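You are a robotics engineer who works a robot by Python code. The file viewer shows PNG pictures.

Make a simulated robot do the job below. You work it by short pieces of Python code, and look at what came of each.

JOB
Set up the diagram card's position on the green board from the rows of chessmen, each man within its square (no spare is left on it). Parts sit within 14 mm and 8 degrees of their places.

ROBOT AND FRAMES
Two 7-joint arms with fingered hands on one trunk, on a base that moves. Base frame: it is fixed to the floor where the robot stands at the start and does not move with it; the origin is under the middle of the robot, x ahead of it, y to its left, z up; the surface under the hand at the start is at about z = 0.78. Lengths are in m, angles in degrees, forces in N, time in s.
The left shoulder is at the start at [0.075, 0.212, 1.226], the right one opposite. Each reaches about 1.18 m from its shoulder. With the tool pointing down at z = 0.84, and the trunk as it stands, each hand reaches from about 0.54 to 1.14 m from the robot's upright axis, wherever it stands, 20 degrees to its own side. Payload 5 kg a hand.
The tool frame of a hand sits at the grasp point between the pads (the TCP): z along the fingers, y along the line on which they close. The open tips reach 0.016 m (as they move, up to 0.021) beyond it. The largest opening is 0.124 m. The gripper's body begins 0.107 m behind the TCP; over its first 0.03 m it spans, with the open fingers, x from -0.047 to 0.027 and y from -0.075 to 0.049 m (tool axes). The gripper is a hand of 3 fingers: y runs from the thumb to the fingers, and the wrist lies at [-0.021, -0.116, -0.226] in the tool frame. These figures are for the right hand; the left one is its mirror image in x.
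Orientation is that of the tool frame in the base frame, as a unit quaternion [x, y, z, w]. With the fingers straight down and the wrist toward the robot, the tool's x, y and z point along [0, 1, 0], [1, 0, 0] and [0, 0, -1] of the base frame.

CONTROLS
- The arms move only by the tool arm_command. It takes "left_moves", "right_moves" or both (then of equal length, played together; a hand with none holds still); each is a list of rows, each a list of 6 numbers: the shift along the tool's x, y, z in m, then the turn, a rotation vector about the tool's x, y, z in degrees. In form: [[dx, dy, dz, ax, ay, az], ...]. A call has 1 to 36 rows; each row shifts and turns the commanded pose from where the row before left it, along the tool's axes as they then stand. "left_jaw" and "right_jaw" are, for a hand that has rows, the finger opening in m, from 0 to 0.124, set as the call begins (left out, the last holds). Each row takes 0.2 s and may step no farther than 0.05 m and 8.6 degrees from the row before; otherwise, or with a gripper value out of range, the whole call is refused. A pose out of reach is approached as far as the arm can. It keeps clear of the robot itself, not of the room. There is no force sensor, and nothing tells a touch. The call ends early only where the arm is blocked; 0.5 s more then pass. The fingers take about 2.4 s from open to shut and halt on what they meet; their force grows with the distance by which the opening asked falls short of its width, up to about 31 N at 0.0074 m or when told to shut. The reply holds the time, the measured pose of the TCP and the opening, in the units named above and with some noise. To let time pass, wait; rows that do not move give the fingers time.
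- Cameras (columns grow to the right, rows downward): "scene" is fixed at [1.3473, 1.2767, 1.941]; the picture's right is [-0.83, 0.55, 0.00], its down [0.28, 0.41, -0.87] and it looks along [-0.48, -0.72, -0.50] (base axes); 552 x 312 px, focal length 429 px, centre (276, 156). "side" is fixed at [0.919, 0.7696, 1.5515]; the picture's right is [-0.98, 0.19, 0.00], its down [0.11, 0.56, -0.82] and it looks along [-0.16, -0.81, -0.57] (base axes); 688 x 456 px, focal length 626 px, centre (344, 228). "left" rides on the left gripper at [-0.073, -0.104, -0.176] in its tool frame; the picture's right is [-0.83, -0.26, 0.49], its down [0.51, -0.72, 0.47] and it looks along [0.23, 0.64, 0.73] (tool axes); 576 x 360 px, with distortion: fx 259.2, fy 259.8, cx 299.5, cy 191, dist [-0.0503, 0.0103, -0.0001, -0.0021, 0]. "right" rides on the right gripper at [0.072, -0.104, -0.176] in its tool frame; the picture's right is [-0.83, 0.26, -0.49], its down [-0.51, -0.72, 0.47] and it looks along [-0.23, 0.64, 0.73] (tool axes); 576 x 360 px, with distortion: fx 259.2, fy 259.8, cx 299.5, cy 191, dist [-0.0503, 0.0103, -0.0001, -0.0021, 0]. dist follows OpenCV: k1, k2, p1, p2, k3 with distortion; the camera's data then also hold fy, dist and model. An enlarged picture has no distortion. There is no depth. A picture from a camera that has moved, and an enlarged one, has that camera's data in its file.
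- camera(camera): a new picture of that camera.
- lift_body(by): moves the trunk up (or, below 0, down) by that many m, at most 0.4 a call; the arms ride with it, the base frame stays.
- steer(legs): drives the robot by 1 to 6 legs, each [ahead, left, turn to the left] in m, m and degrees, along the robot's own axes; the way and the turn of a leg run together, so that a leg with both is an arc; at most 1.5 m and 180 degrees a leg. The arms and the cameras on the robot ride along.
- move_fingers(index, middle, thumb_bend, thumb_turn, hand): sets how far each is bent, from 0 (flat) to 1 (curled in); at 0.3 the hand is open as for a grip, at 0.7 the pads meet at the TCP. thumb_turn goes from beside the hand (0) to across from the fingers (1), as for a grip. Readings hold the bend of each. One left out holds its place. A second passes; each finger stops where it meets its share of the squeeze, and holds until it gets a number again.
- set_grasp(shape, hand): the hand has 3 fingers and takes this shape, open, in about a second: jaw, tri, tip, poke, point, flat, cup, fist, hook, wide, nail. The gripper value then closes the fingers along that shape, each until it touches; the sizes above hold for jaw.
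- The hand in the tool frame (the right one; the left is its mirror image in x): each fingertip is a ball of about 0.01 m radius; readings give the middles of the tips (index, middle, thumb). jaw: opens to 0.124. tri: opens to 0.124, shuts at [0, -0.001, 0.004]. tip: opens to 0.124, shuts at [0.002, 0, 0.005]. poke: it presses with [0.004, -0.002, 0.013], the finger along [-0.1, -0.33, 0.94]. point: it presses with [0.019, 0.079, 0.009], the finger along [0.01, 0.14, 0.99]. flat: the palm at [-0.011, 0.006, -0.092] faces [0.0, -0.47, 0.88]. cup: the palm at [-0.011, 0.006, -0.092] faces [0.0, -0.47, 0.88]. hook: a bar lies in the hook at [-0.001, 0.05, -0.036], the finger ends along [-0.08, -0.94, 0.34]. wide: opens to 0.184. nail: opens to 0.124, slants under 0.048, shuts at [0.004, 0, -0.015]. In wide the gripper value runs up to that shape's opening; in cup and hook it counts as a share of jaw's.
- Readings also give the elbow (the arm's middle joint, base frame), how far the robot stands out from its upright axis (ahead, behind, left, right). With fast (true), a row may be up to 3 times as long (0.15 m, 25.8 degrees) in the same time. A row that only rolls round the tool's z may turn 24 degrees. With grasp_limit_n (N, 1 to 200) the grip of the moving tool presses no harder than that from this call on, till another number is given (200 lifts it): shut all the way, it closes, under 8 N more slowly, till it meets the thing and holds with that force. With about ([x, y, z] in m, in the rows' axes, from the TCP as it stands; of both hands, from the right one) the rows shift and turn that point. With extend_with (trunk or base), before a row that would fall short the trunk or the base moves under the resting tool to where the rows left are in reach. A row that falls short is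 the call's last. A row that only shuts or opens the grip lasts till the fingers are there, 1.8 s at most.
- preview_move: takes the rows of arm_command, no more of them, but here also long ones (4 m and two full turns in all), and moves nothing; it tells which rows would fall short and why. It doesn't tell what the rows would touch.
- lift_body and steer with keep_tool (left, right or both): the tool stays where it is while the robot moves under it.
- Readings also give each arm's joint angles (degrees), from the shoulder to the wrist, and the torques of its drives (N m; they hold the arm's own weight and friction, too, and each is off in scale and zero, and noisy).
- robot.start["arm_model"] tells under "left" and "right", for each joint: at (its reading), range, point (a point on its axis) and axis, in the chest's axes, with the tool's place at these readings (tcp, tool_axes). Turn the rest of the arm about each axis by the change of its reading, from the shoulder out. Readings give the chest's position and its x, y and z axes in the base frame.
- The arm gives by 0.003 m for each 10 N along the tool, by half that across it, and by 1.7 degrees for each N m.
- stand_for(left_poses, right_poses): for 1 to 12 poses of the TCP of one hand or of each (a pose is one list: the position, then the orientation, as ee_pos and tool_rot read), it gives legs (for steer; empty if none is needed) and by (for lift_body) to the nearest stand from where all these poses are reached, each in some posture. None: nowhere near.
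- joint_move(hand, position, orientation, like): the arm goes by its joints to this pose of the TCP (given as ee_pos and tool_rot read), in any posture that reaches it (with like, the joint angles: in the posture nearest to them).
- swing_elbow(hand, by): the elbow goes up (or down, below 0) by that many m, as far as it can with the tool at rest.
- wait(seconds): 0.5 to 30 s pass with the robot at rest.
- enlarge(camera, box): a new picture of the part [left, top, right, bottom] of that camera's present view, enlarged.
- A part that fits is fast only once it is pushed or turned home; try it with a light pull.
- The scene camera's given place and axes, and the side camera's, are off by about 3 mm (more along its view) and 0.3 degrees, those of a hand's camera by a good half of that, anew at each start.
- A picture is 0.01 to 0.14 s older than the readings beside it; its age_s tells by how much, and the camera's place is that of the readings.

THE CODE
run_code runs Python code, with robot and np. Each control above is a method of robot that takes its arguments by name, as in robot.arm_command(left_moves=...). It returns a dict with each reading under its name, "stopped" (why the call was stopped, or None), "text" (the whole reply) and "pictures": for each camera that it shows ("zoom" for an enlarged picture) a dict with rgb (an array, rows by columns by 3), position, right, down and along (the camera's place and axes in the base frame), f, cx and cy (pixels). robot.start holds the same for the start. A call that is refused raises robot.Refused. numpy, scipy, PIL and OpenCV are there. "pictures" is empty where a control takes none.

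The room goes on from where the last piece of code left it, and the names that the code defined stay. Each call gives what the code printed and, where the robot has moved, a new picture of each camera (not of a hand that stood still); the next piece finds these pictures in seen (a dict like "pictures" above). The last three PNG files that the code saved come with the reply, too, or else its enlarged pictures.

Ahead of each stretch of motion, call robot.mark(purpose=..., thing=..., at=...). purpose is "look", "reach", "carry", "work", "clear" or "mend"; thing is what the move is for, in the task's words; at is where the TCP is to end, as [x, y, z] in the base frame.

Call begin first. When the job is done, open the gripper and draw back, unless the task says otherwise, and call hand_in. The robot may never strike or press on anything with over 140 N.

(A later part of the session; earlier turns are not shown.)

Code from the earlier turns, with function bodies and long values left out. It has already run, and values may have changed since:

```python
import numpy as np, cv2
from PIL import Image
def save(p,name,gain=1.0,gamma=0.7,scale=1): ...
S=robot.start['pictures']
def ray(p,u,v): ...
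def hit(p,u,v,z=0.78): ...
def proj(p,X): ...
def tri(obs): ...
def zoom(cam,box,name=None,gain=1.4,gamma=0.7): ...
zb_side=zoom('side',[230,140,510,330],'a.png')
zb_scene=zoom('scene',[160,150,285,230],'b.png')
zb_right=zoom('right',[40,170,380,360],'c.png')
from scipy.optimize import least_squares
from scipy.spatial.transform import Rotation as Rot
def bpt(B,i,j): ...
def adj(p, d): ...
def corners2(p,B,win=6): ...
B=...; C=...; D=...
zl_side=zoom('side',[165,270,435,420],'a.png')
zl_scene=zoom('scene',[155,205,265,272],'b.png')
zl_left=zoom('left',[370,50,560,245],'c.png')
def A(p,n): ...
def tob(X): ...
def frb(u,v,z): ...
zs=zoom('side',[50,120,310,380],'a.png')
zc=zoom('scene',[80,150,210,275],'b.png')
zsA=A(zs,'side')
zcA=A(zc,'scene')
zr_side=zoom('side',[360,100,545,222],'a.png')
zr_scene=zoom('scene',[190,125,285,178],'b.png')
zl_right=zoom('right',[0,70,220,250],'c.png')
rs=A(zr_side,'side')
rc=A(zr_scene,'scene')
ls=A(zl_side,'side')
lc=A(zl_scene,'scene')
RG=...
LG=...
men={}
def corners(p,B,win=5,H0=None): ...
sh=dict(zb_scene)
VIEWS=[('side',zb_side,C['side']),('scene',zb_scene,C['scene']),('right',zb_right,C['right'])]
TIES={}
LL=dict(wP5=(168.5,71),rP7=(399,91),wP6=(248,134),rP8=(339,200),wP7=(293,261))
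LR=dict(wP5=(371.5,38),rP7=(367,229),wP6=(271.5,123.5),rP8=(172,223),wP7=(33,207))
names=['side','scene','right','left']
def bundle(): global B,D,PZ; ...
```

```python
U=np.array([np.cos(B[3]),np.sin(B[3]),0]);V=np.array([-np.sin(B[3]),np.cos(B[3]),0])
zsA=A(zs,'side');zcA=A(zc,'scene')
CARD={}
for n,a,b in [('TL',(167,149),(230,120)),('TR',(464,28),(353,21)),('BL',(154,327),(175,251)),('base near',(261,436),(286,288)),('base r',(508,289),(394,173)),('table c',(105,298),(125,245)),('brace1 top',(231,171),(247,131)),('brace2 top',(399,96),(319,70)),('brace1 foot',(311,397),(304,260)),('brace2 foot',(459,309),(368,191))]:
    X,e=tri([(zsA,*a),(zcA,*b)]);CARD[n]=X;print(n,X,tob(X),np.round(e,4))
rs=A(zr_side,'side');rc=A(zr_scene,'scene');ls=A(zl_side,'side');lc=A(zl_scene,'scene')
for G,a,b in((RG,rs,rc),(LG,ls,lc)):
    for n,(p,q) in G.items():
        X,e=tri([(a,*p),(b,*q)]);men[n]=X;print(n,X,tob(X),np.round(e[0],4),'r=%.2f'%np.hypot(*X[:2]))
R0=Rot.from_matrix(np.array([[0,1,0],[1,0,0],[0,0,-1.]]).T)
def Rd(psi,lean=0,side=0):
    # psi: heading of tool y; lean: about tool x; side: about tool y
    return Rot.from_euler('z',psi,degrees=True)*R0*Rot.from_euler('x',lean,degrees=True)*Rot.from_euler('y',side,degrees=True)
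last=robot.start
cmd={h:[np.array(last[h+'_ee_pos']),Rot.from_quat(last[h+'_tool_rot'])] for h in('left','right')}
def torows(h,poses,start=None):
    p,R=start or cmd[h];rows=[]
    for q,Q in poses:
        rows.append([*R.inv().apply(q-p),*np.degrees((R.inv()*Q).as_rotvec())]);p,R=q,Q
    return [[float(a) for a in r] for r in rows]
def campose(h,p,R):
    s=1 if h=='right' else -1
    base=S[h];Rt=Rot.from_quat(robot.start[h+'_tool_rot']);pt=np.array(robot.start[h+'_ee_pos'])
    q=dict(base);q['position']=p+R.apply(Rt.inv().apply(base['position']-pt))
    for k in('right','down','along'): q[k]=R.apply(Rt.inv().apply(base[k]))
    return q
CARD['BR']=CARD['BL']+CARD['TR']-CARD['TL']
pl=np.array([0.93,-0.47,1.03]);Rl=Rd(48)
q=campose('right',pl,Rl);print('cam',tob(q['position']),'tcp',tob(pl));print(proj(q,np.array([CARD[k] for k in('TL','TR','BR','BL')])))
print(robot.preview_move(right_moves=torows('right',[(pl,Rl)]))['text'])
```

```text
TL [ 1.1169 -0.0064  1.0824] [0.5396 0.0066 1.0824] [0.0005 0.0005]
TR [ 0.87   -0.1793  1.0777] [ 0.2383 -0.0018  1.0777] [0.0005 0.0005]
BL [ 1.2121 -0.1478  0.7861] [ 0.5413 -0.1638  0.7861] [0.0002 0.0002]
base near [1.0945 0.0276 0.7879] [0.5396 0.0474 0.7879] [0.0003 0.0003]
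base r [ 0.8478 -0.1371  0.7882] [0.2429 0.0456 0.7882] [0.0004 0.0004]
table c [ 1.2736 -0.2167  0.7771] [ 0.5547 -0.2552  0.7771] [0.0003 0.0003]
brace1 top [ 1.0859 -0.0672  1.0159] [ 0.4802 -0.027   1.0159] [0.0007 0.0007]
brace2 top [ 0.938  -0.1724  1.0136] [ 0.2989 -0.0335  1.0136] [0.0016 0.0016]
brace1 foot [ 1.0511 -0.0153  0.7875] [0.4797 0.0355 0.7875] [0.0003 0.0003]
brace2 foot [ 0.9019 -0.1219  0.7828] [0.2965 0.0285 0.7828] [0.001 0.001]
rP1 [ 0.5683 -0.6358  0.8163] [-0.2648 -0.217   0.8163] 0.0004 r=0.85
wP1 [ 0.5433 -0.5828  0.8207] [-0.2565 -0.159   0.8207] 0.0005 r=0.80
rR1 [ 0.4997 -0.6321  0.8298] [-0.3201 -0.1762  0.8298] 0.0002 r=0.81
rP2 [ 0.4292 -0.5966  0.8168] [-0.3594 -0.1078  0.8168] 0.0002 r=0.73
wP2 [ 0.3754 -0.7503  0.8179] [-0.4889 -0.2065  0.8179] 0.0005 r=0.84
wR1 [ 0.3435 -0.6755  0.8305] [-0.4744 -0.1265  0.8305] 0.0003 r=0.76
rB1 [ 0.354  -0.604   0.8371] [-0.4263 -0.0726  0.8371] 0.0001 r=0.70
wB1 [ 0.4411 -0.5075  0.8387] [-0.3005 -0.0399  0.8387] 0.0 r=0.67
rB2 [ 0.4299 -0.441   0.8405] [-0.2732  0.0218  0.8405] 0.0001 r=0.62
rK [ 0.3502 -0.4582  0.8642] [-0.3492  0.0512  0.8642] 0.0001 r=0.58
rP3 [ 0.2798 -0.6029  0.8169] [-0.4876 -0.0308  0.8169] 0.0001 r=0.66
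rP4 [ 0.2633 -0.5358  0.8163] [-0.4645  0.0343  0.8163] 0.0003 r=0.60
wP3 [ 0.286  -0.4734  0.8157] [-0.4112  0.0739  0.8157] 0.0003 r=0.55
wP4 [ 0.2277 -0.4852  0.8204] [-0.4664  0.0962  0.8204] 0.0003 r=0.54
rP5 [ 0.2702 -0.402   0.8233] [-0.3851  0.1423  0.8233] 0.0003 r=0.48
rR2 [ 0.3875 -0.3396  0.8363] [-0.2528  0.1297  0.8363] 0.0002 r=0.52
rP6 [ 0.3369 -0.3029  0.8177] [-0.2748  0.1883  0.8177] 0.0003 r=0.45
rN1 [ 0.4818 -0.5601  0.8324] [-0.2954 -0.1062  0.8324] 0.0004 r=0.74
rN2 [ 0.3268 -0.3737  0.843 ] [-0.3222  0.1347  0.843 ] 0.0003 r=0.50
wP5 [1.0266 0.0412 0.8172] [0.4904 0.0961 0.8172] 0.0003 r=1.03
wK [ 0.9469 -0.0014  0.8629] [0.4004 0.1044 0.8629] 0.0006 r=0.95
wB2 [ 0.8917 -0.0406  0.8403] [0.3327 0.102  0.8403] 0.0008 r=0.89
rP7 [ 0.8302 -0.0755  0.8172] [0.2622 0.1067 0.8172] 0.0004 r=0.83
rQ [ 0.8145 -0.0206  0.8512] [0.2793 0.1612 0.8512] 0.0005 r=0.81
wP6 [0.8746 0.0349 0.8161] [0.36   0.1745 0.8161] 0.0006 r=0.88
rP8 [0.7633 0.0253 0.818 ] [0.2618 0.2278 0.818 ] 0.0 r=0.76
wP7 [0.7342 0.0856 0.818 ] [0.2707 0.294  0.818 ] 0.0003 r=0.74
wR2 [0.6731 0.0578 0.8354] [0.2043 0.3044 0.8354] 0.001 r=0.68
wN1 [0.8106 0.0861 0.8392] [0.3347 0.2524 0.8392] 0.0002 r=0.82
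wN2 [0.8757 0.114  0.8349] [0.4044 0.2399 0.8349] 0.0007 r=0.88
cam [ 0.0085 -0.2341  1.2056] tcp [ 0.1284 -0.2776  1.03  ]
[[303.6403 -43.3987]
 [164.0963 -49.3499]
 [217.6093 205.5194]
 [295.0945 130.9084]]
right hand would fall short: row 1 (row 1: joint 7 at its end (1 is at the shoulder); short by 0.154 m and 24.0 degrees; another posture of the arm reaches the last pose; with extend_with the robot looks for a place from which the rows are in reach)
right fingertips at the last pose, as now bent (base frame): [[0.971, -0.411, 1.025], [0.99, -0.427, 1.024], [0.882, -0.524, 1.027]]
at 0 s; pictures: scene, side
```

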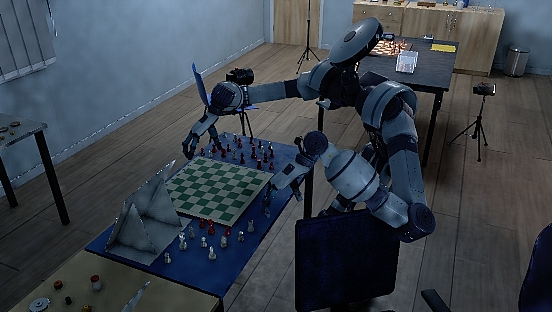

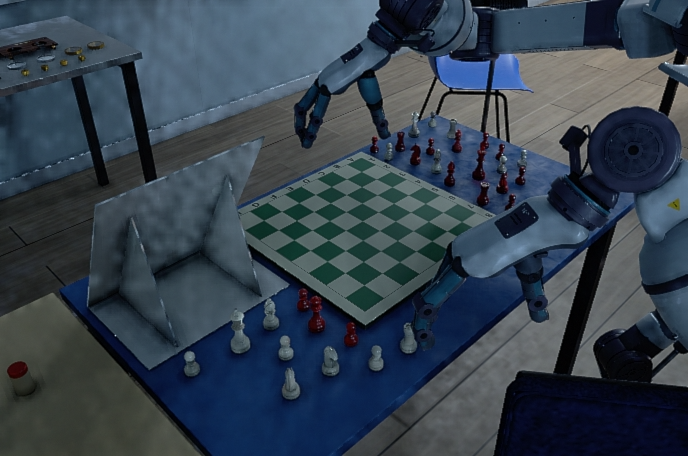

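```python
AM=robot.start['arm_model']
def fk(h,q,chest=None,full=False):
    m=AM[h];cp,cR=chest or (np.array(last['chest position']),np.array(last['chest axes']).T)
    R=np.eye(3);t=np.zeros(3);pts=[];axs=[]
    for k in range(7):
        a=np.array(m['axis'][k]);a=a/np.linalg.norm(a);p=np.array(m['point'][k])
        pts.append(cp+cR@(R@p+t));axs.append(cR@R@a)
        Rk=cv2.Rodrigues(a*np.radians(q[k]-m['at'][k]))[0]
        t=R@(p-Rk@p)+t;R=R@Rk
    P_=cp+cR@(R@np.array(m['tcp'])+t);Q=cR@R@np.array(m['tool_axes']).T
    return (P_,Q,np.array(pts),np.array(axs)) if full else (P_,Q)
for h in AM: print(fk(h,last[h+'_joint angles']))
def ik(h,p,R,q0,chest=None,it=60,margin=3):
    rng=np.array(AM[h]['range']);lo=rng[:,0]+margin;hi=rng[:,1]-margin;q=np.array(q0,float);Rm=R.as_matrix()
    for _ in range(it):
        P_,Q,pts,axs=fk(h,q,chest,True)
        e=np.concatenate([p-P_,0.3*cv2.Rodrigues(Rm@Q.T)[0].ravel()])
        if np.linalg.norm(e)<3e-4: break
        J=np.concatenate([np.cross(axs,P_-pts),0.3*axs],1).T
        w=np.ones(7)
        for _2 in range(3):
            Jw=J*w;dq=np.degrees(w*(Jw.T@np.linalg.solve(Jw@Jw.T+1e-4*np.eye(6),e)))
            bad=((q<=lo+1e-6)&(dq<0))|((q>=hi-1e-6)&(dq>0))
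            if not bad.any(): break
            w[bad]=0
        dq*=min(1,15/max(1e-9,abs(dq).max()));q=np.clip(q+dq,lo,hi)
    return q,np.linalg.norm(e)
cc=np.mean([CARD[k] for k in('TL','TR','BR','BL')],0);cn=np.cross(CARD['TL']-CARD['TR'],CARD['TR']-CARD['BR']);cn/=np.linalg.norm(cn);cn*=np.sign(cn[2]);print(cn)
cp4=np.array([CARD[k] for k in('TL','TR','BR','BL')])
cands=[]
p0=cmd['right'][0]
for u in (0.0,0.05,0.1,0.15):
  for v in (-0.2,-0.25,-0.3,-0.35,-0.4):
    for z in (0.98,1.04,1.1):
      for psi in (0,10,20,30):
        for lean in (0,-10,-20,-30):
          for side in (0,15,-15):
            p=frb(u,v,z);R=Rd(psi,lean,side);q=campose('right',p,R)
            d=q['position']-cc;off=np.degrees(np.arccos(d@cn/np.linalg.norm(d)))
            if off>58: continue
            if ((cp4-q['position'])@q['along']).min()<0.1: continue
            uv=proj(q,cp4)
            if uv[:,0].min()<8 or uv[:,1].min()<8 or uv[:,1].max()>352 or uv[:,0].max()>290: continue
            cands.append((np.linalg.norm(p-p0)+0.3*(R*R0.inv()).magnitude(),u,v,z,psi,lean,side,off))
cands.sort();print(len(cands))
n=0
for c in cands[:200]:
    q,e=ik('right',frb(*c[1:4]),Rd(*c[4:7]),last['right_joint angles'],margin=8)
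    if e<1e-3:
        print(np.round(c,2),q.round());n+=1
        if n>25: break
```

```text
(array([0.6603, 0.2693, 1.0378]), array([[-0.0006,  1.    , -0.0008],
       [ 1.    ,  0.0006,  0.0009],
       [ 0.001 , -0.0008, -1.    ]]))
(array([ 0.7252, -0.2361,  1.037 ]), array([[-0.001 ,  1.    ,  0.0007],
       [ 1.    ,  0.001 ,  0.0004],
       [ 0.0003,  0.0007, -1.    ]]))
[ 0.4907 -0.7146  0.4985]
26
[  0.68   0.05  -0.4    1.04  30.   -30.    15.    57.02] [ 121.   44. -138.   16. -154.  -73.  -80.]
at 0 s; pictures: none, as the robot has not moved
```

```python
mask=np.zeros((360,576),np.uint8)
cv2.fillPoly(mask,[np.array([(290,160),(350,110),(400,107),(576,165),(576,360),(240,360),(245,270),(285,220)])],1)
gx,gy=np.meshgrid(np.linspace(0,1,4),np.linspace(0,1,4))
cpts=CARD['BR']+np.outer(gx.ravel(),CARD['BL']-CARD['BR'])+np.outer(gy.ravel(),CARD['TR']-CARD['BR'])
import itertools,time
t0=time.time();cands=[]
for psi,lean,side in itertools.product((0,10,20,30,40),(0,-10,-20,-30,-40),(-30,-15,0,15,30)):
    R=Rd(psi,lean,side);q0=campose('right',np.zeros(3),R);mag=(R*R0.inv()).magnitude()
    for u,v,z in itertools.product((0,0.05,0.1,0.15,0.2),(-0.15,-0.2,-0.25,-0.3,-0.35,-0.4),(0.96,1.04,1.12)):
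        p=frb(u,v,z);q=dict(q0);q['position']=q0['position']+p
        d=q['position']-cc;off=np.degrees(np.arccos(d@cn/np.linalg.norm(d)))
        if off>62: continue
        if ((cpts-q['position'])@q['along']).min()<0.1: continue
        uv=proj(q,cpts)
        if uv[:,0].min()<5 or uv[:,1].min()<5 or uv[:,1].max()>354 or uv[:,0].max()>570: continue
        if mask[uv[:,1].astype(int),uv[:,0].astype(int)].any(): continue
        cands.append((np.linalg.norm(p-p0)+0.3*mag,u,v,z,psi,lean,side,off))
cands.sort();print(len(cands),time.time()-t0)
n=0
for c in cands[:400]:
    q,e=ik('right',frb(*c[1:4]),Rd(*c[4:7]),last['right_joint angles'],margin=5,it=30)
    if e<1e-3 and q[5]>0:
        print(np.round(c,2),q.round());n+=1
        if n>25: break
```

```text
609 0.9607515335083008
[ 0.35  0.2  -0.2   1.12  0.    0.   15.   61.94] [ 101.   42.  -42.   69. -115.   78. -160.]
[ 0.45  0.1  -0.25  1.12  0.    0.   30.   58.21] [  94.   52.  -34.   69.  -97.   76. -165.]
[ 0.45  0.05 -0.25  1.12  0.    0.   30.   60.43] [  90.   58.  -33.   74.  -93.   75. -165.]
[  0.46   0.1   -0.25   1.12   0.   -10.    30.    61.34] [  92.   59.  -40.   75.  -90.   61. -167.]
at 0 s; pictures: none, as the robot has not moved
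```

```python
rs_=np.random.default_rng(0);cands=[]
for k in range(30000):
    u,v,z,psi,lean,side=rs_.uniform([0.05,-0.38,1.02,-25,-25,0],[0.28,-0.15,1.2,20,15,40])
    p=frb(u,v,z);R=Rd(psi,lean,side);q=campose('right',p,R)
    d=q['position']-cc;off=np.degrees(np.arccos(d@cn/np.linalg.norm(d)))
    if off>58 or ((cpts-q['position'])@q['along']).min()<0.1: continue
    uv=proj(q,cpts)
    if uv[:,0].min()<8 or uv[:,1].min()<8 or uv[:,1].max()>350 or uv[:,0].max()>570: continue
    if mask[uv[:,1].astype(int),uv[:,0].astype(int)].any(): continue
    cands.append((np.linalg.norm(p-p0)+0.2*(R*R0.inv()).magnitude()+off*0.008,u,v,z,psi,lean,side,off,np.linalg.norm(d)))
cands.sort();print(len(cands));n=0;good=[]
for c in cands[:600]:
    q,e=ik('right',frb(*c[1:4]),Rd(*c[4:7]),last['right_joint angles'],margin=8,it=30)
    if e<1e-3 and q[5]>0:
        good.append(c);print(np.round(c,2),q.round());n+=1
        if n>12: break
for c in good[:5]:
    print(robot.preview_move(right_moves=torows('right',[(frb(*c[1:4]),Rd(*c[4:7]))]))['text'])
```

```text
1029
[ 0.8   0.22 -0.21  1.11  1.64 11.01 13.25 57.02  0.44] [ 121.   40.  -77.   53.  -92.   75. -164.]
[ 0.8   0.17 -0.21  1.1   1.   11.34 18.43 57.16  0.47] [ 104.   41.  -43.   60. -109.   87. -164.]
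[ 0.8   0.2  -0.23  1.14 -2.28 12.06 11.1  55.4   0.47] [ 116.   37.  -59.   50. -108.   84. -164.]
[ 0.81  0.24 -0.21  1.14 -3.38 10.83 14.06 55.91  0.46] [ 111.   32.  -46.   49. -117.   87. -163.]
[ 0.81  0.19 -0.24  1.15 -0.97  5.55 13.61 56.68  0.5 ] [ 111.   41.  -51.   58. -110.   82. -164.]
[ 0.81  0.15 -0.23  1.08 -4.36 11.56 25.93 55.17  0.47] [  99.   44.  -39.   61. -106.   83. -158.]
[ 0.82  0.11 -0.24  1.11 -0.53 10.24 20.16 57.36  0.52] [ 101.   47.  -40.   65. -106.   87. -163.]
[ 0.82  0.16 -0.25  1.13 -0.78  6.38 22.6  54.74  0.51] [ 109.   46.  -54.   58.  -97.   77. -164.]
[ 0.82  0.24 -0.22  1.16 -2.78  8.08 16.44 54.59  0.48] [ 114.   33.  -49.   46. -113.   83. -164.]
[ 0.83  0.25 -0.22  1.15  0.19  1.51 12.85 57.87  0.46] [ 112.   36.  -53.   55. -111.   76. -164.]
[ 0.83  0.18 -0.23  1.19 -4.97 10.14 11.01 56.13  0.52] [ 114.   36.  -45.   53. -118.   91. -163.]
[ 0.83  0.17 -0.24  1.19 -5.26 14.17 11.79 54.35  0.53] [ 118.   36.  -51.   47. -113.   92. -164.]
[ 0.83  0.23 -0.22  1.16 -5.29  6.81 16.68 56.25  0.48] [ 110.   35.  -43.   54. -117.   84. -159.]
every row is in reach
right fingertips at the last pose, as now bent (base frame): [[1.035, -0.349, 1.092], [1.035, -0.373, 1.085], [0.895, -0.362, 1.119]]
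every row is in reach
right fingertips at the last pose, as now bent (base frame): [[0.996, -0.383, 1.086], [0.996, -0.407, 1.077], [0.856, -0.395, 1.113]]
every row is in reach
right fingertips at the last pose, as now bent (base frame): [[1.035, -0.379, 1.118], [1.033, -0.403, 1.112], [0.895, -0.382, 1.148]]
every row is in reach
right fingertips at the last pose, as now bent (base frame): [[1.053, -0.347, 1.121], [1.052, -0.371, 1.114], [0.913, -0.348, 1.148]]
every row is in reach
right fingertips at the last pose, as now bent (base frame): [[1.027, -0.393, 1.142], [1.027, -0.418, 1.135], [0.885, -0.4, 1.156]]
at 0 s; pictures: scene, side
```

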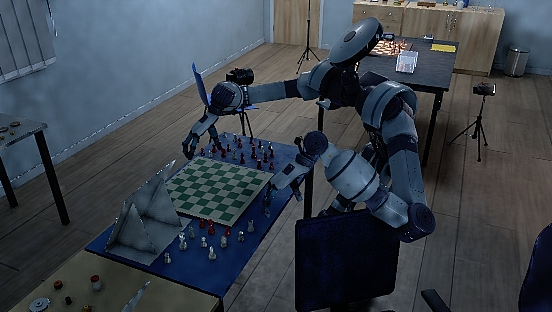

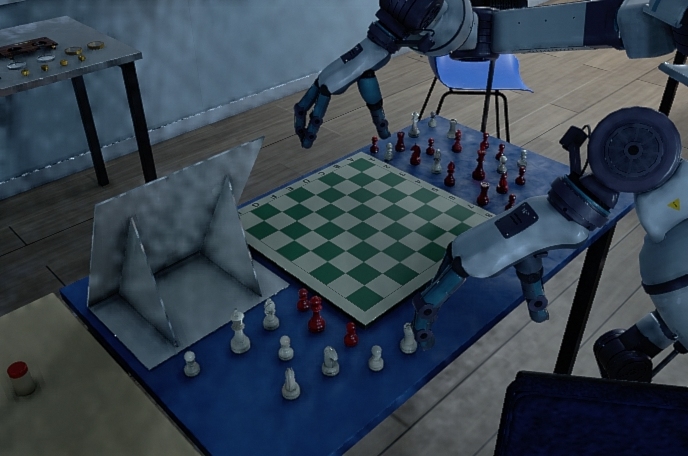

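```python
from scipy.spatial.transform import Slerp
def line(a,b,vmax=0.045,amax=7.0,nmin=2):
    (p,R),(q,Q)=a,b
    d=np.linalg.norm(q-p);ang=np.degrees((R.inv()*Q).magnitude())
    n=max(nmin,int(np.ceil(max(d/vmax,ang/amax)*1.35)))
    t=np.arange(n)+0.5;w=np.minimum(1,np.minimum(t,n-t)/(0.25*n));s=np.cumsum(w)/w.sum()
    rv=(R.inv()*Q).as_rotvec()
    return [(p+(q-p)*k,R*Rot.from_rotvec(rv*k)) for k in s]
def run(h,poses,jaw=None,show=True,**kw):
    global last
    args={h+'_moves':torows(h,poses)}
    if jaw is not None: args[h+'_jaw']=float(jaw)
    last=r=robot.arm_command(**args,**kw)
    cmd[h]=[np.array(poses[-1][0]),poses[-1][1]]
    e=np.array(r[h+'_ee_pos'])-cmd[h][0];ea=np.degrees((Rot.from_quat(r[h+'_tool_rot'])*cmd[h][1].inv()).as_rotvec())
    if show or r['stopped']: print('t',r['t'],'stopped',r['stopped'],'pos',r[h+'_ee_pos'],'err mm',np.round(e*1000,1),'deg',np.round(ea,2),'open',r[h+'_opening'],'q',r[h+'_joint angles'])
    if r['stopped']:
        cmd[h]=[np.array(r[h+'_ee_pos']),Rot.from_quat(r[h+'_tool_rot'])]
        print(r['text']);raise RuntimeError('stopped')
    return r
pl=frb(0.165,-0.225,1.10);Rl=Rd(-1,11,21)
print(proj(campose('right',pl,Rl),cp4))
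ps=line(cmd['right'],(pl,Rl))
pv=robot.preview_move(right_moves=torows('right',ps))['text'];print(pv)
assert 'every row is in reach' in pv
robot.mark(purpose='look',thing='diagram card',at=pl.tolist())
r=run('right',ps,jaw=0.044)
print(r['text'])
look1=robot.camera(camera='right')['pictures']['right']
uv=proj(look1,cp4);print(uv)
zcard=zoom('right',[max(0,int(uv[:,0].min())-10),max(0,int(uv[:,1].min())-5),int(uv[:,0].max())+10,int(uv[:,1].max())+10],'a.png',gain=1.2)
```

```text
[[ 51.7547  28.2613]
 [ 22.8785 237.6015]
 [246.0976 262.4531]
 [216.51   143.2733]]
every row is in reach
right fingertips at the last pose, as now bent (base frame): [[1.002, -0.397, 1.085], [1.0, -0.42, 1.075], [0.861, -0.404, 1.111]]
t 2.3 stopped None pos [0.9317, -0.4058, 1.0982] err mm [ 0.1  0.2 -1.8] deg [-0.04  0.3   0.13] open 0.0432 q [103.6, 41.1, -41.9, 57.7, -108.2, 85.6, -163.1]
t: 2.3
left_ee_pos: [0.6605, 0.2692, 1.0385]
left_tool_rot: [0.707, 0.707, 0.001, 0.0]
left_opening: 0.1237
left_shape: jaw
left_bend: [0.3, 0.3, 0.3, 0.97]
left_fingertips: [[-0.0091, 0.0708, 0.004], [0.0163, 0.0708, 0.0049], [0.0004, -0.0723, 0.0012]]
left_joint angles: [69.2, 48.8, -22.5, 126.8, 47.4, -102.4, 41.9]
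left_joint torques: [24.48, 15.43, 21.29, 5.73, -0.93, 0.94, 0.08]
left_elbow: [0.3124, 0.5623, 1.0024]
right_ee_pos: [0.9317, -0.4058, 1.0982]
right_tool_rot: [0.71, 0.674, 0.061, -0.196]
right_opening: 0.0432
right_shape: jaw
right_bend: [0.55, 0.56, 0.56, 1.0]
right_fingertips: [[0.008, 0.0327, 0.0042], [-0.0153, 0.0313, 0.0058], [0.0005, -0.033, 0.0047]]
right_joint angles: [103.6, 41.1, -41.9, 57.7, -108.2, 85.6, -163.1]
right_joint torques: [53.62, 2.24, 13.57, 5.36, 0.33, -2.07, 0.23]
right_elbow: [0.4433, -0.5095, 1.1554]
right joints allow a turn about the tool's z of: [90.0, 0.0]
trunk travel left (down, up): [-0.42, 0.143]
robot x, y, heading: [0.0021, -0.0005, -0.3]
stands out: [1.015, 0.264, 0.659, 0.613]
chest position: [0.0578, -0.0003, 1.2349]
chest axes: [[0.8809, 0.0, -0.4733], [0.0, 1.0, 0.0], [0.4733, 0.0, 0.8809]]
[[ 53.4765  27.3879]
 [ 25.0236 237.3494]
 [247.4939 261.9338]
 [217.968  142.5311]]
at 2 s; pictures: scene, right, side, a.png
```

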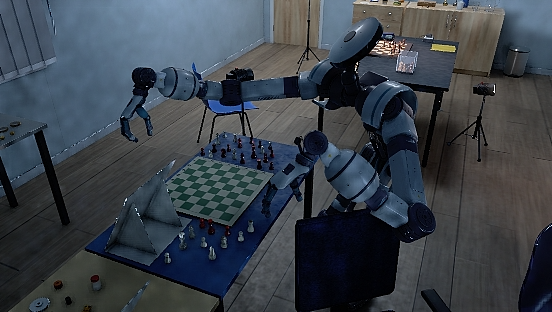

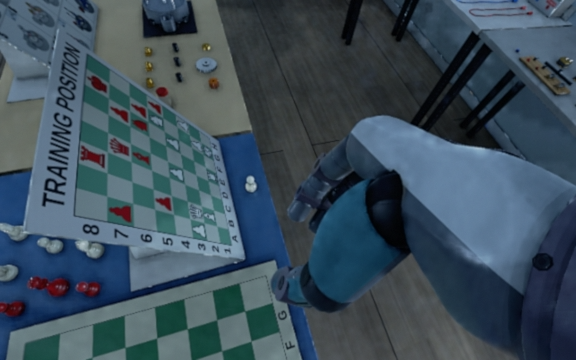

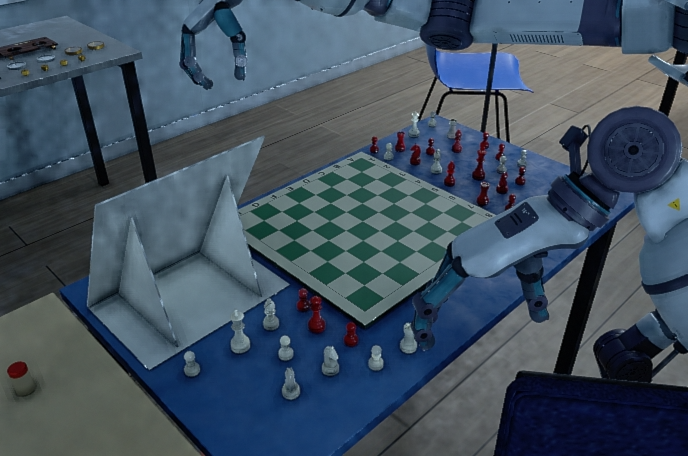

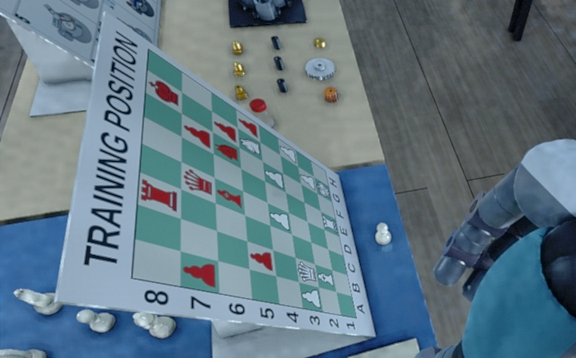

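```python
W,H=1000,1140
a,b=np.meshgrid((np.arange(W)+.5)/W,(np.arange(H)+.5)/H)
# seen from the front: left edge is 'TR/BR' (low u)
PT=CARD['TR']+a[...,None]*(CARD['TL']-CARD['TR'])+b[...,None]*(CARD['BR']-CARD['TR'])
acc=np.zeros((H,W,3));wt=np.zeros((H,W))
tiles=[]
def pin(p,X):
    X=X-p['position'];z=X@p['along'];return (X@p['right'])/z*p['f']+p['cx'],(X@p['down'])/z*p['f']+p['cy']
for y0 in range(25,260,45):
    for x0 in range(15,240,75):
        z=robot.enlarge(camera='right',box=[x0,y0,x0+96,y0+60])['pictures']['zoom'];tiles.append(z)
        u,v=pin(z,PT);h,w=z['rgb'].shape[:2]
        im=cv2.remap(z['rgb'],u.astype(np.float32),v.astype(np.float32),cv2.INTER_CUBIC)
        k=np.clip(np.minimum(np.minimum(u,w-1-u),np.minimum(v,h-1-v))-2,0,40)
        acc+=im*k[...,None];wt+=k
flat=(acc/np.maximum(wt,1e-6)[...,None]).astype(np.uint8)
save(flat,'a.png',1.4,0.85)
```

```text
at 2 s; pictures: a.png
```

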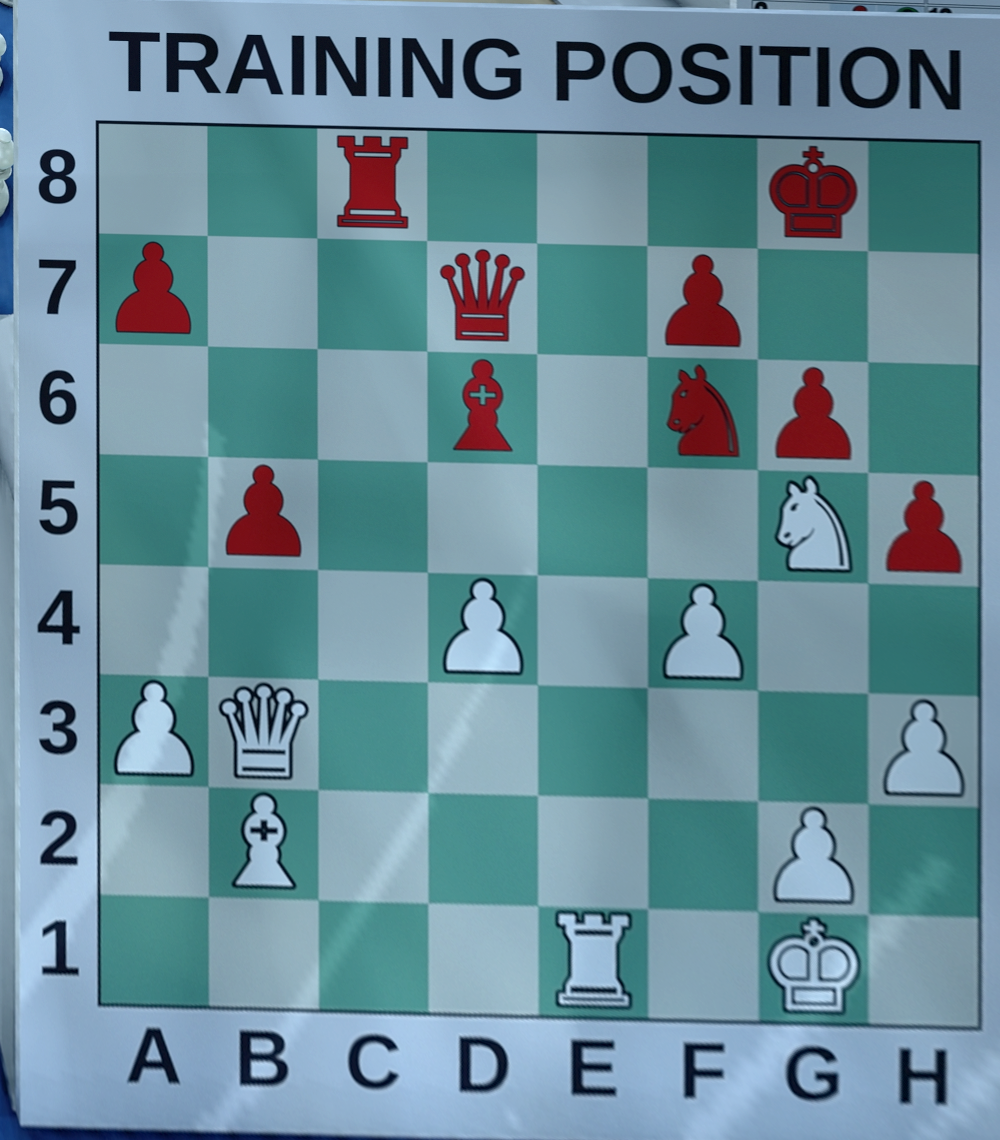

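```python
def toolview(p,h,plane='yz',off=0,rng=((-0.2,0.12),(-0.32,0.04)),res=3000,st=None,gain=1.8):
    st=st or last
    pt=np.array(st[h+'_ee_pos']);R=Rot.from_quat(st[h+'_tool_rot'])
    a=np.arange(rng[0][0],rng[0][1],1/res);b=np.arange(rng[1][0],rng[1][1],1/res)
    aa,bb=np.meshgrid(a,b);o=np.full_like(aa,off)
    L={'yz':(o,aa,bb),'xz':(aa,o,bb)}[plane]
    X=pt+np.stack(L,-1)@R.as_matrix().T
    u,v=pin(p,X);im=cv2.remap(p['rgb'],u.astype(np.float32),v.astype(np.float32),cv2.INTER_CUBIC)
    im=(np.clip(im/255*gain,0,1)**0.7*255).astype(np.uint8)
    step=0.02
    for k in np.arange(np.ceil(rng[0][0]/step),rng[0][1]/step):
        x=int((k*step-rng[0][0])*res);cv2.line(im,(x,0),(x,im.shape[0]),(255,255,0) if k else (255,0,0),1);cv2.putText(im,'%d'%round(k*step*1000),(x+2,12),0,0.4,(255,255,0))
    for k in np.arange(np.ceil(rng[1][0]/step),rng[1][1]/step):
        y=int((k*step-rng[1][0])*res);cv2.line(im,(0,y),(im.shape[1],y),(255,255,0) if k else (255,0,0),1);cv2.putText(im,'%d'%round(k*step*1000),(2,y-2),0,0.4,(255,255,0))
    return im
zh1=zoom('side',[160,0,290,100]);zh2=zoom('scene',[105,55,215,150]);zh3=zoom('side',[400,95,688,360])
Image.fromarray(toolview(A(zh1,'side'),'right',rng=((-0.1,0.1),(-0.16,0.04)),res=4000)).save('a.png')
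Image.fromarray(toolview(A(zh2,'scene'),'right',rng=((-0.24,0.1),(-0.34,0.04)),res=2400)).save('b.png')
Image.fromarray(toolview(A(zh3,'side'),'left',rng=((-0.24,0.12),(-0.34,0.04)),res=2400)).save('c.png')
```

```text
at 2 s; pictures: a.png, b.png, c.png
```

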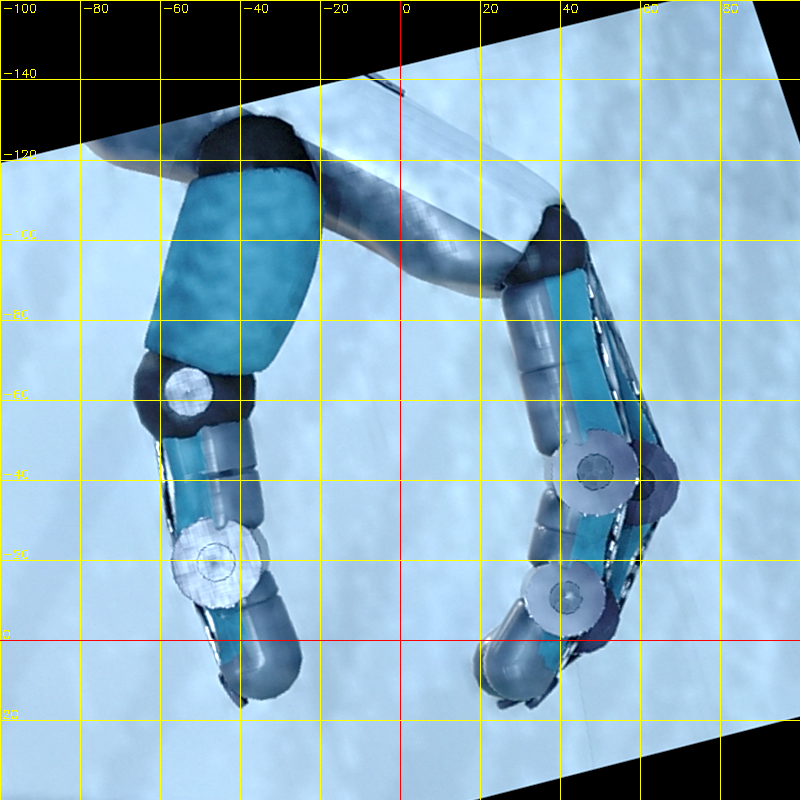

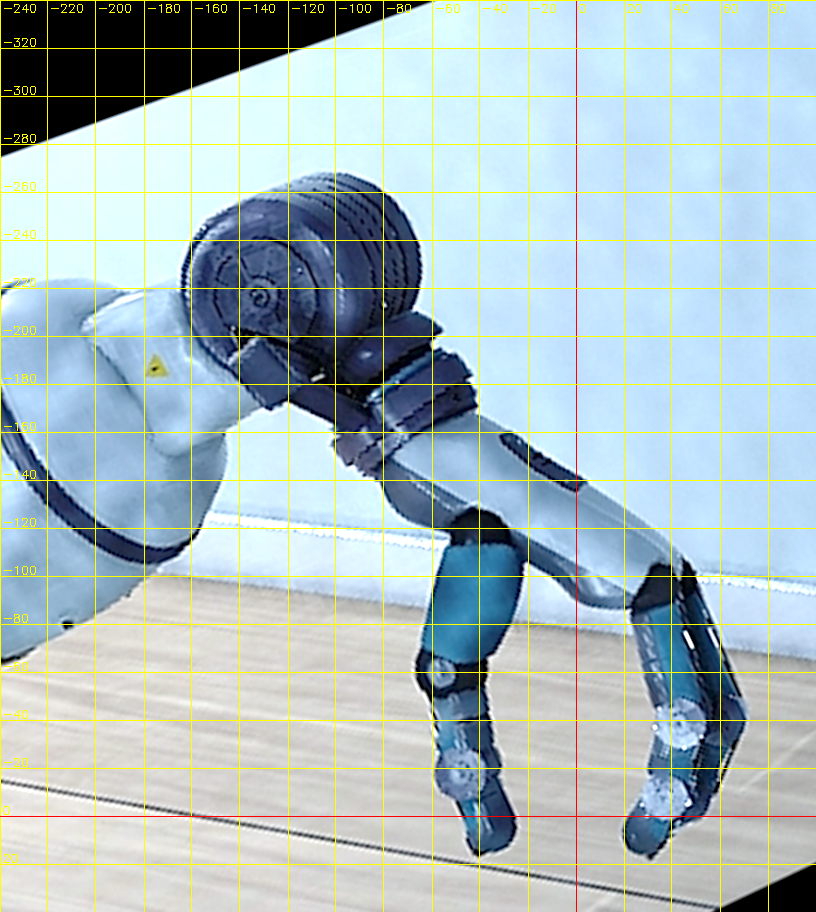

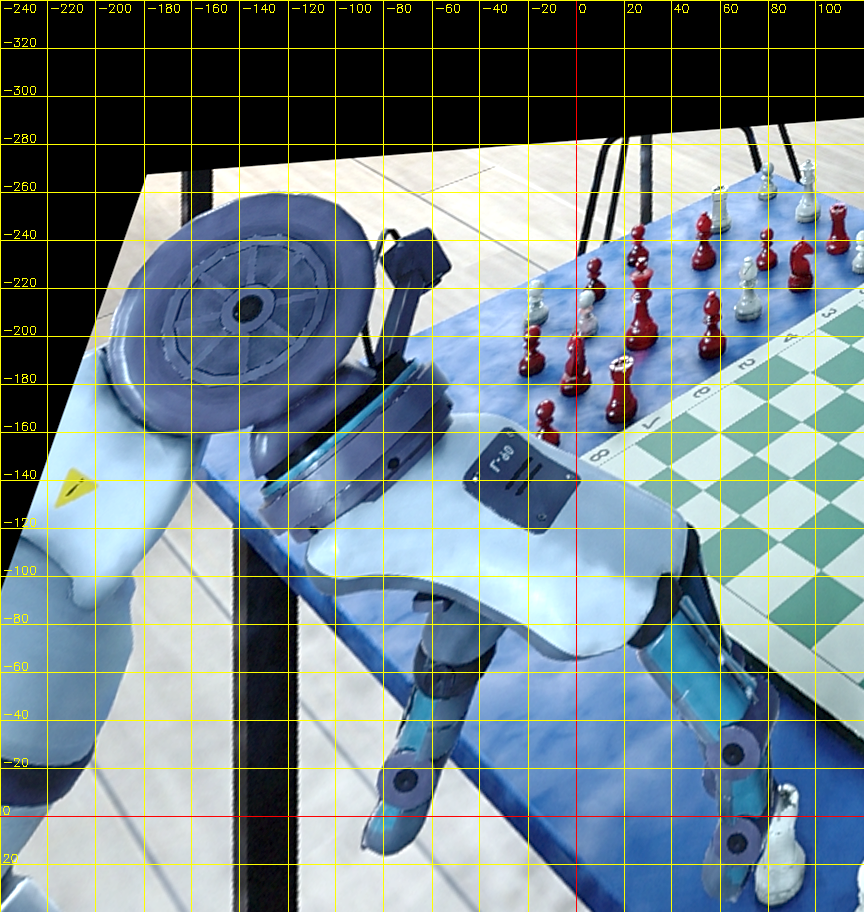

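```python
TZ=0.78
def pzoom(cam,xy,zc=0.82,span=None,pic=None):
    base=A(pic or S[cam],cam);uv=proj(base,[xy[0],xy[1],zc])[0]
    H,W=base['rgb'].shape[:2];w=W/6;h=H/6
    x0=int(np.clip(uv[0]-w/2,0,W-w-1));y0=int(np.clip(uv[1]-h/2,0,H-h-1))
    return A(robot.enlarge(camera=cam,box=[x0,y0,int(x0+w),int(y0+h)])['pictures']['zoom'],cam)
def pview(p,xy,z0=TZ,res=6000,w=0.025,top=0.095,grid=True):
    d=np.array([xy[0],xy[1],0])-p['position'];d[2]=0;d/=np.linalg.norm(d);s=np.array([d[1],-d[0],0])
    aa,bb=np.meshgrid(np.arange(-w,w,1/res),np.arange(top,-0.018,-1/res))
    X=np.array([xy[0],xy[1],z0])+aa[...,None]*s+bb[...,None]*np.array([0,0,1])
    u,v=pin(p,X);im=cv2.remap(p['rgb'],u.astype(np.float32),v.astype(np.float32),cv2.INTER_CUBIC)
    im=(np.clip(im/255*1.5,0,1)**0.7*255).astype(np.uint8)
    if grid:
        o=im.copy()
        for k in range(-2,3):
            x=int((k*0.01+w)*res);cv2.line(o,(x,0),(x,im.shape[0]),(255,255,0),1)
        for k in range(0,10):
            y=int((top-k*0.01)*res);cv2.line(o,(0,y),(im.shape[1],y),(255,255,0),1);cv2.putText(o,str(k*10),(1,y-2),0,0.4,(255,255,0))
        im=cv2.addWeighted(im,0.5,o,0.5,0)
    return im
men['wQ']=hit(rs,205,46,0.852)
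def sheet(ns,cam='side',**k):
    ims=[]
    for n in ns:
        im=pview(pzoom(cam,men[n]),men[n],**k);cv2.putText(im,n,(40,20),0,0.6,(255,255,255),2);ims.append(im)
    return np.hstack(ims)
Image.fromarray(sheet(['rP1','rR1','rB2','wQ','rK'])).save('a.png')
Image.fromarray(sheet(['rN1','rN2','wN1','wN2','wB1'])).save('b.png')
Image.fromarray(sheet(['rP8','wP6','rQ','wK','wR1'])).save('c.png')
```

```text
at 2 s; pictures: a.png, b.png, c.png
```

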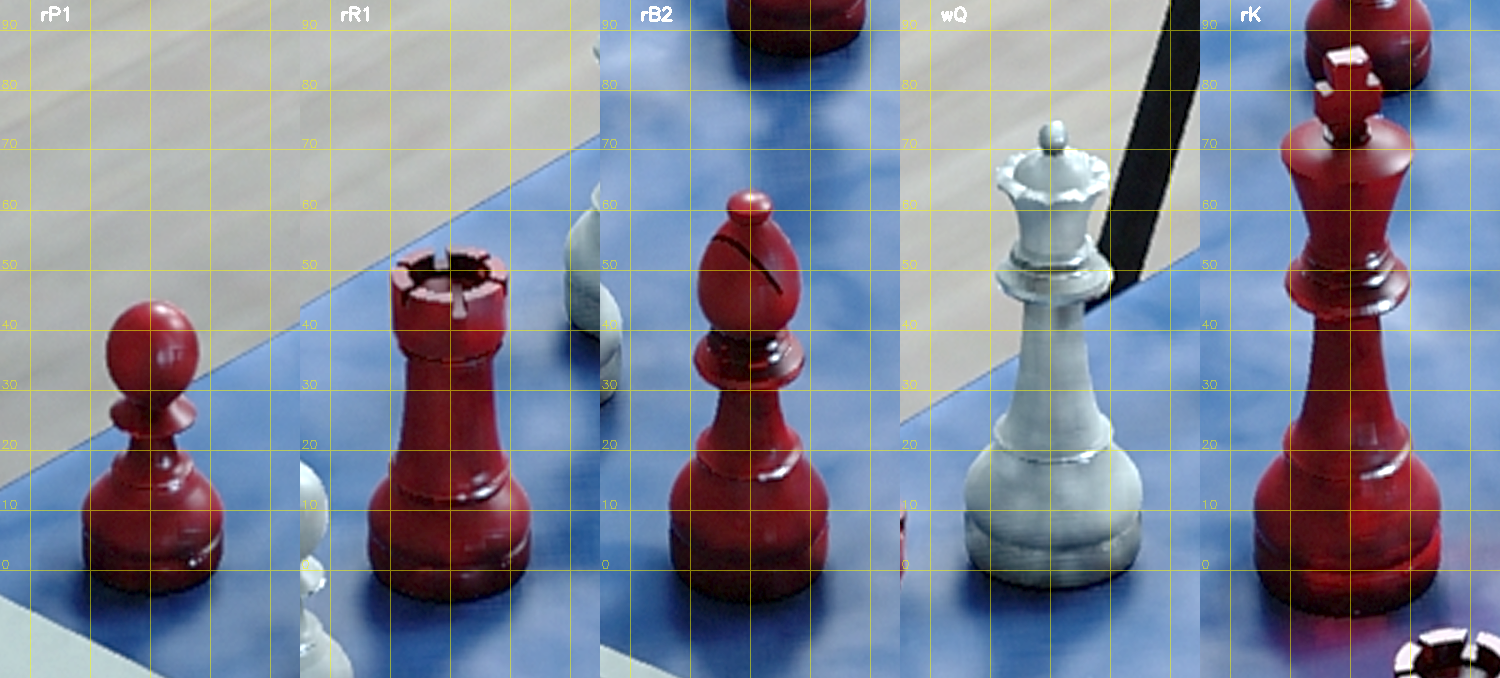

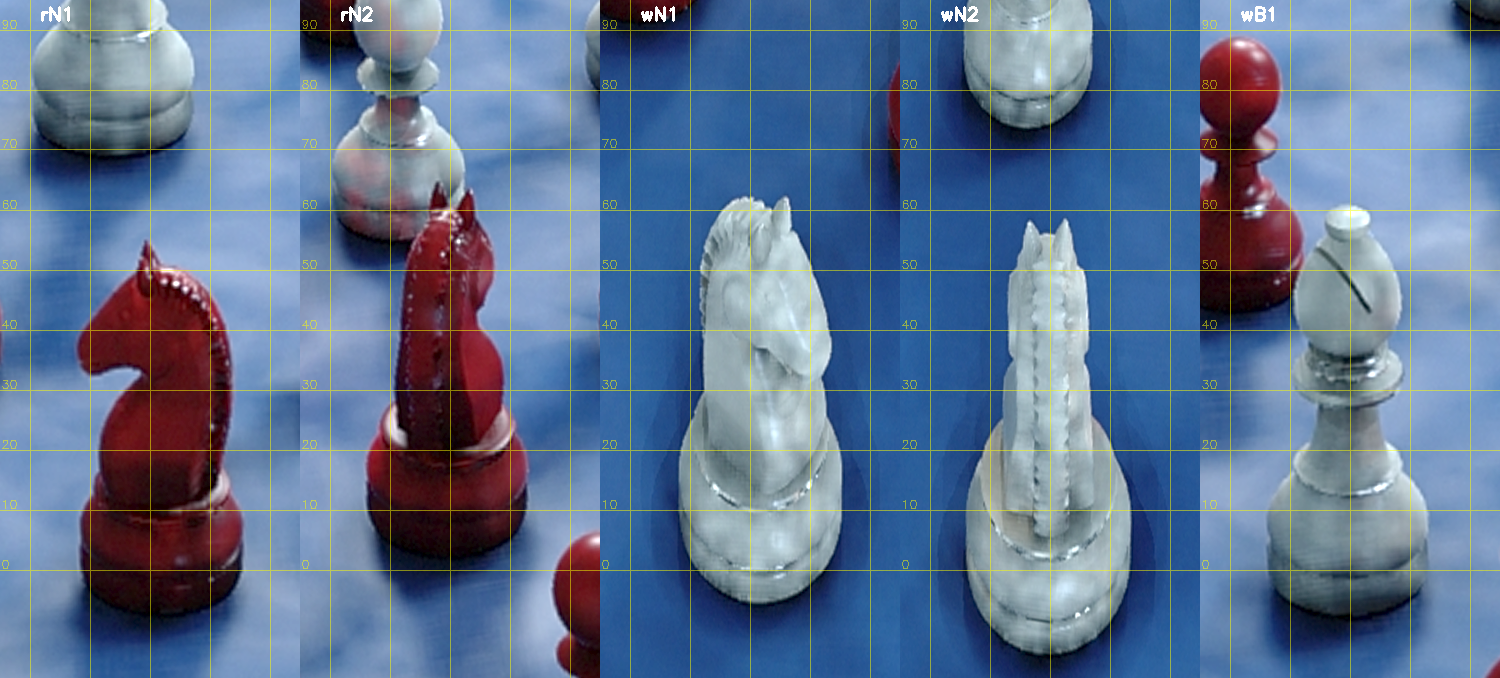

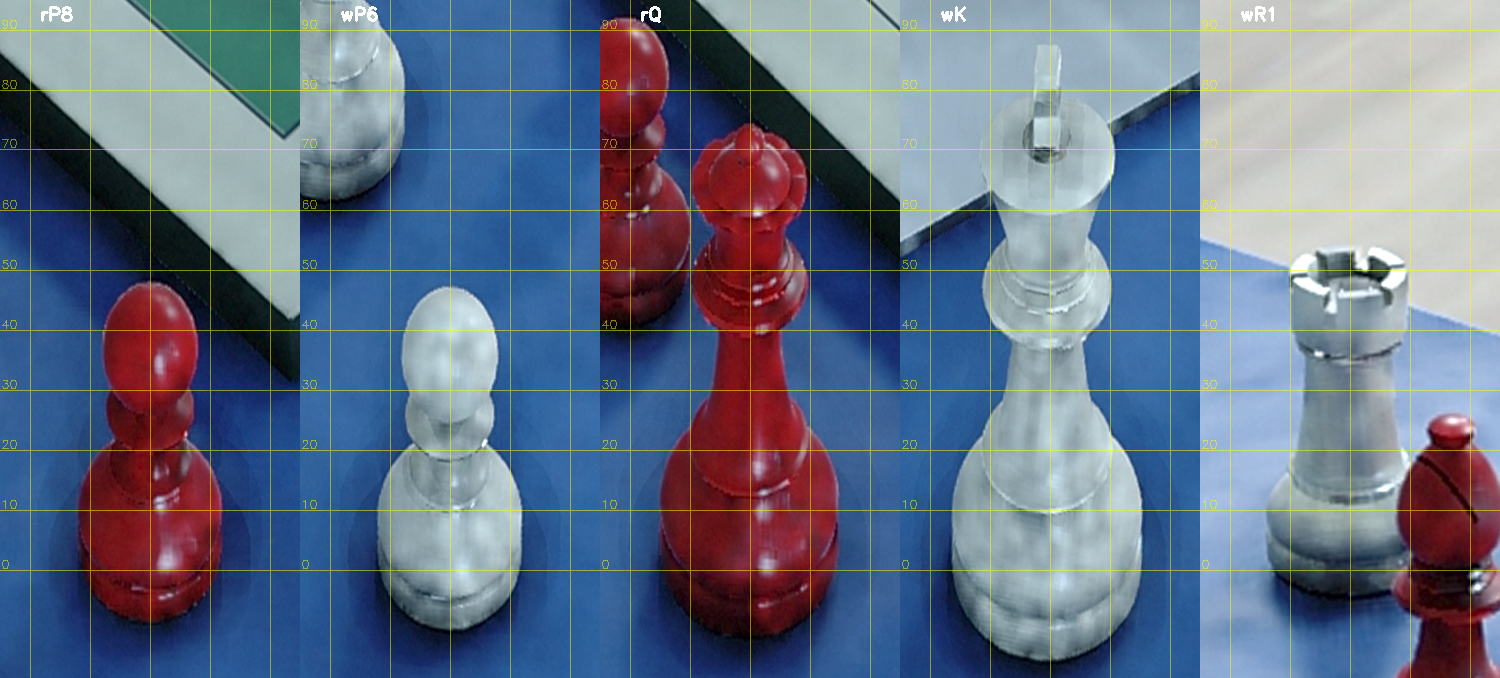

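```python
zch1=zoom('side',[450,298,688,456],'a.png',gain=3);zch2=zoom('scene',[280,180,513,312],'b.png',gain=3)
zedge=zoom('side',[310,270,424,346],'c.png',gain=2)
```

```text
at 2 s; pictures: a.png, b.png, c.png
```

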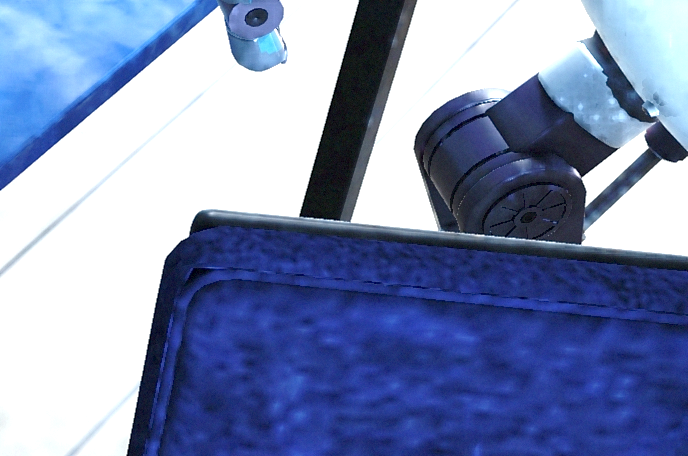

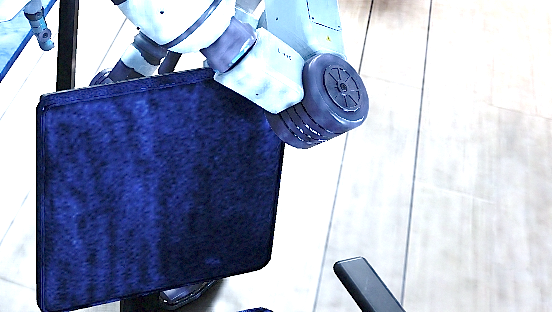

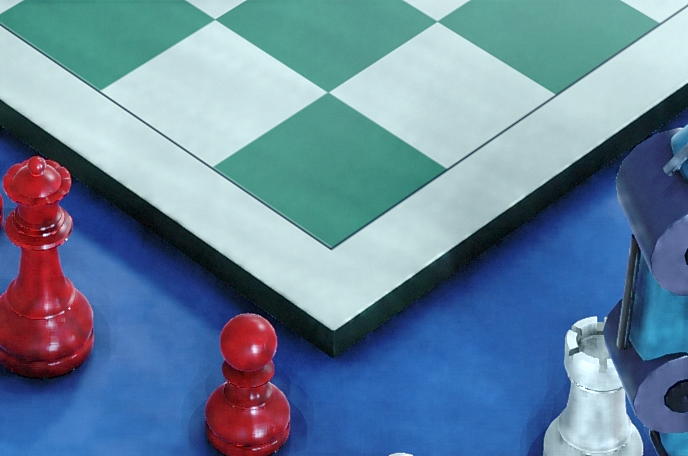

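```python
save(S['left'],'a.png',2.0,0.6,2);save(S['scene'],'b.png',2.0,0.6,2.5)
```

```text
at 2 s; pictures: a.png, b.png
```

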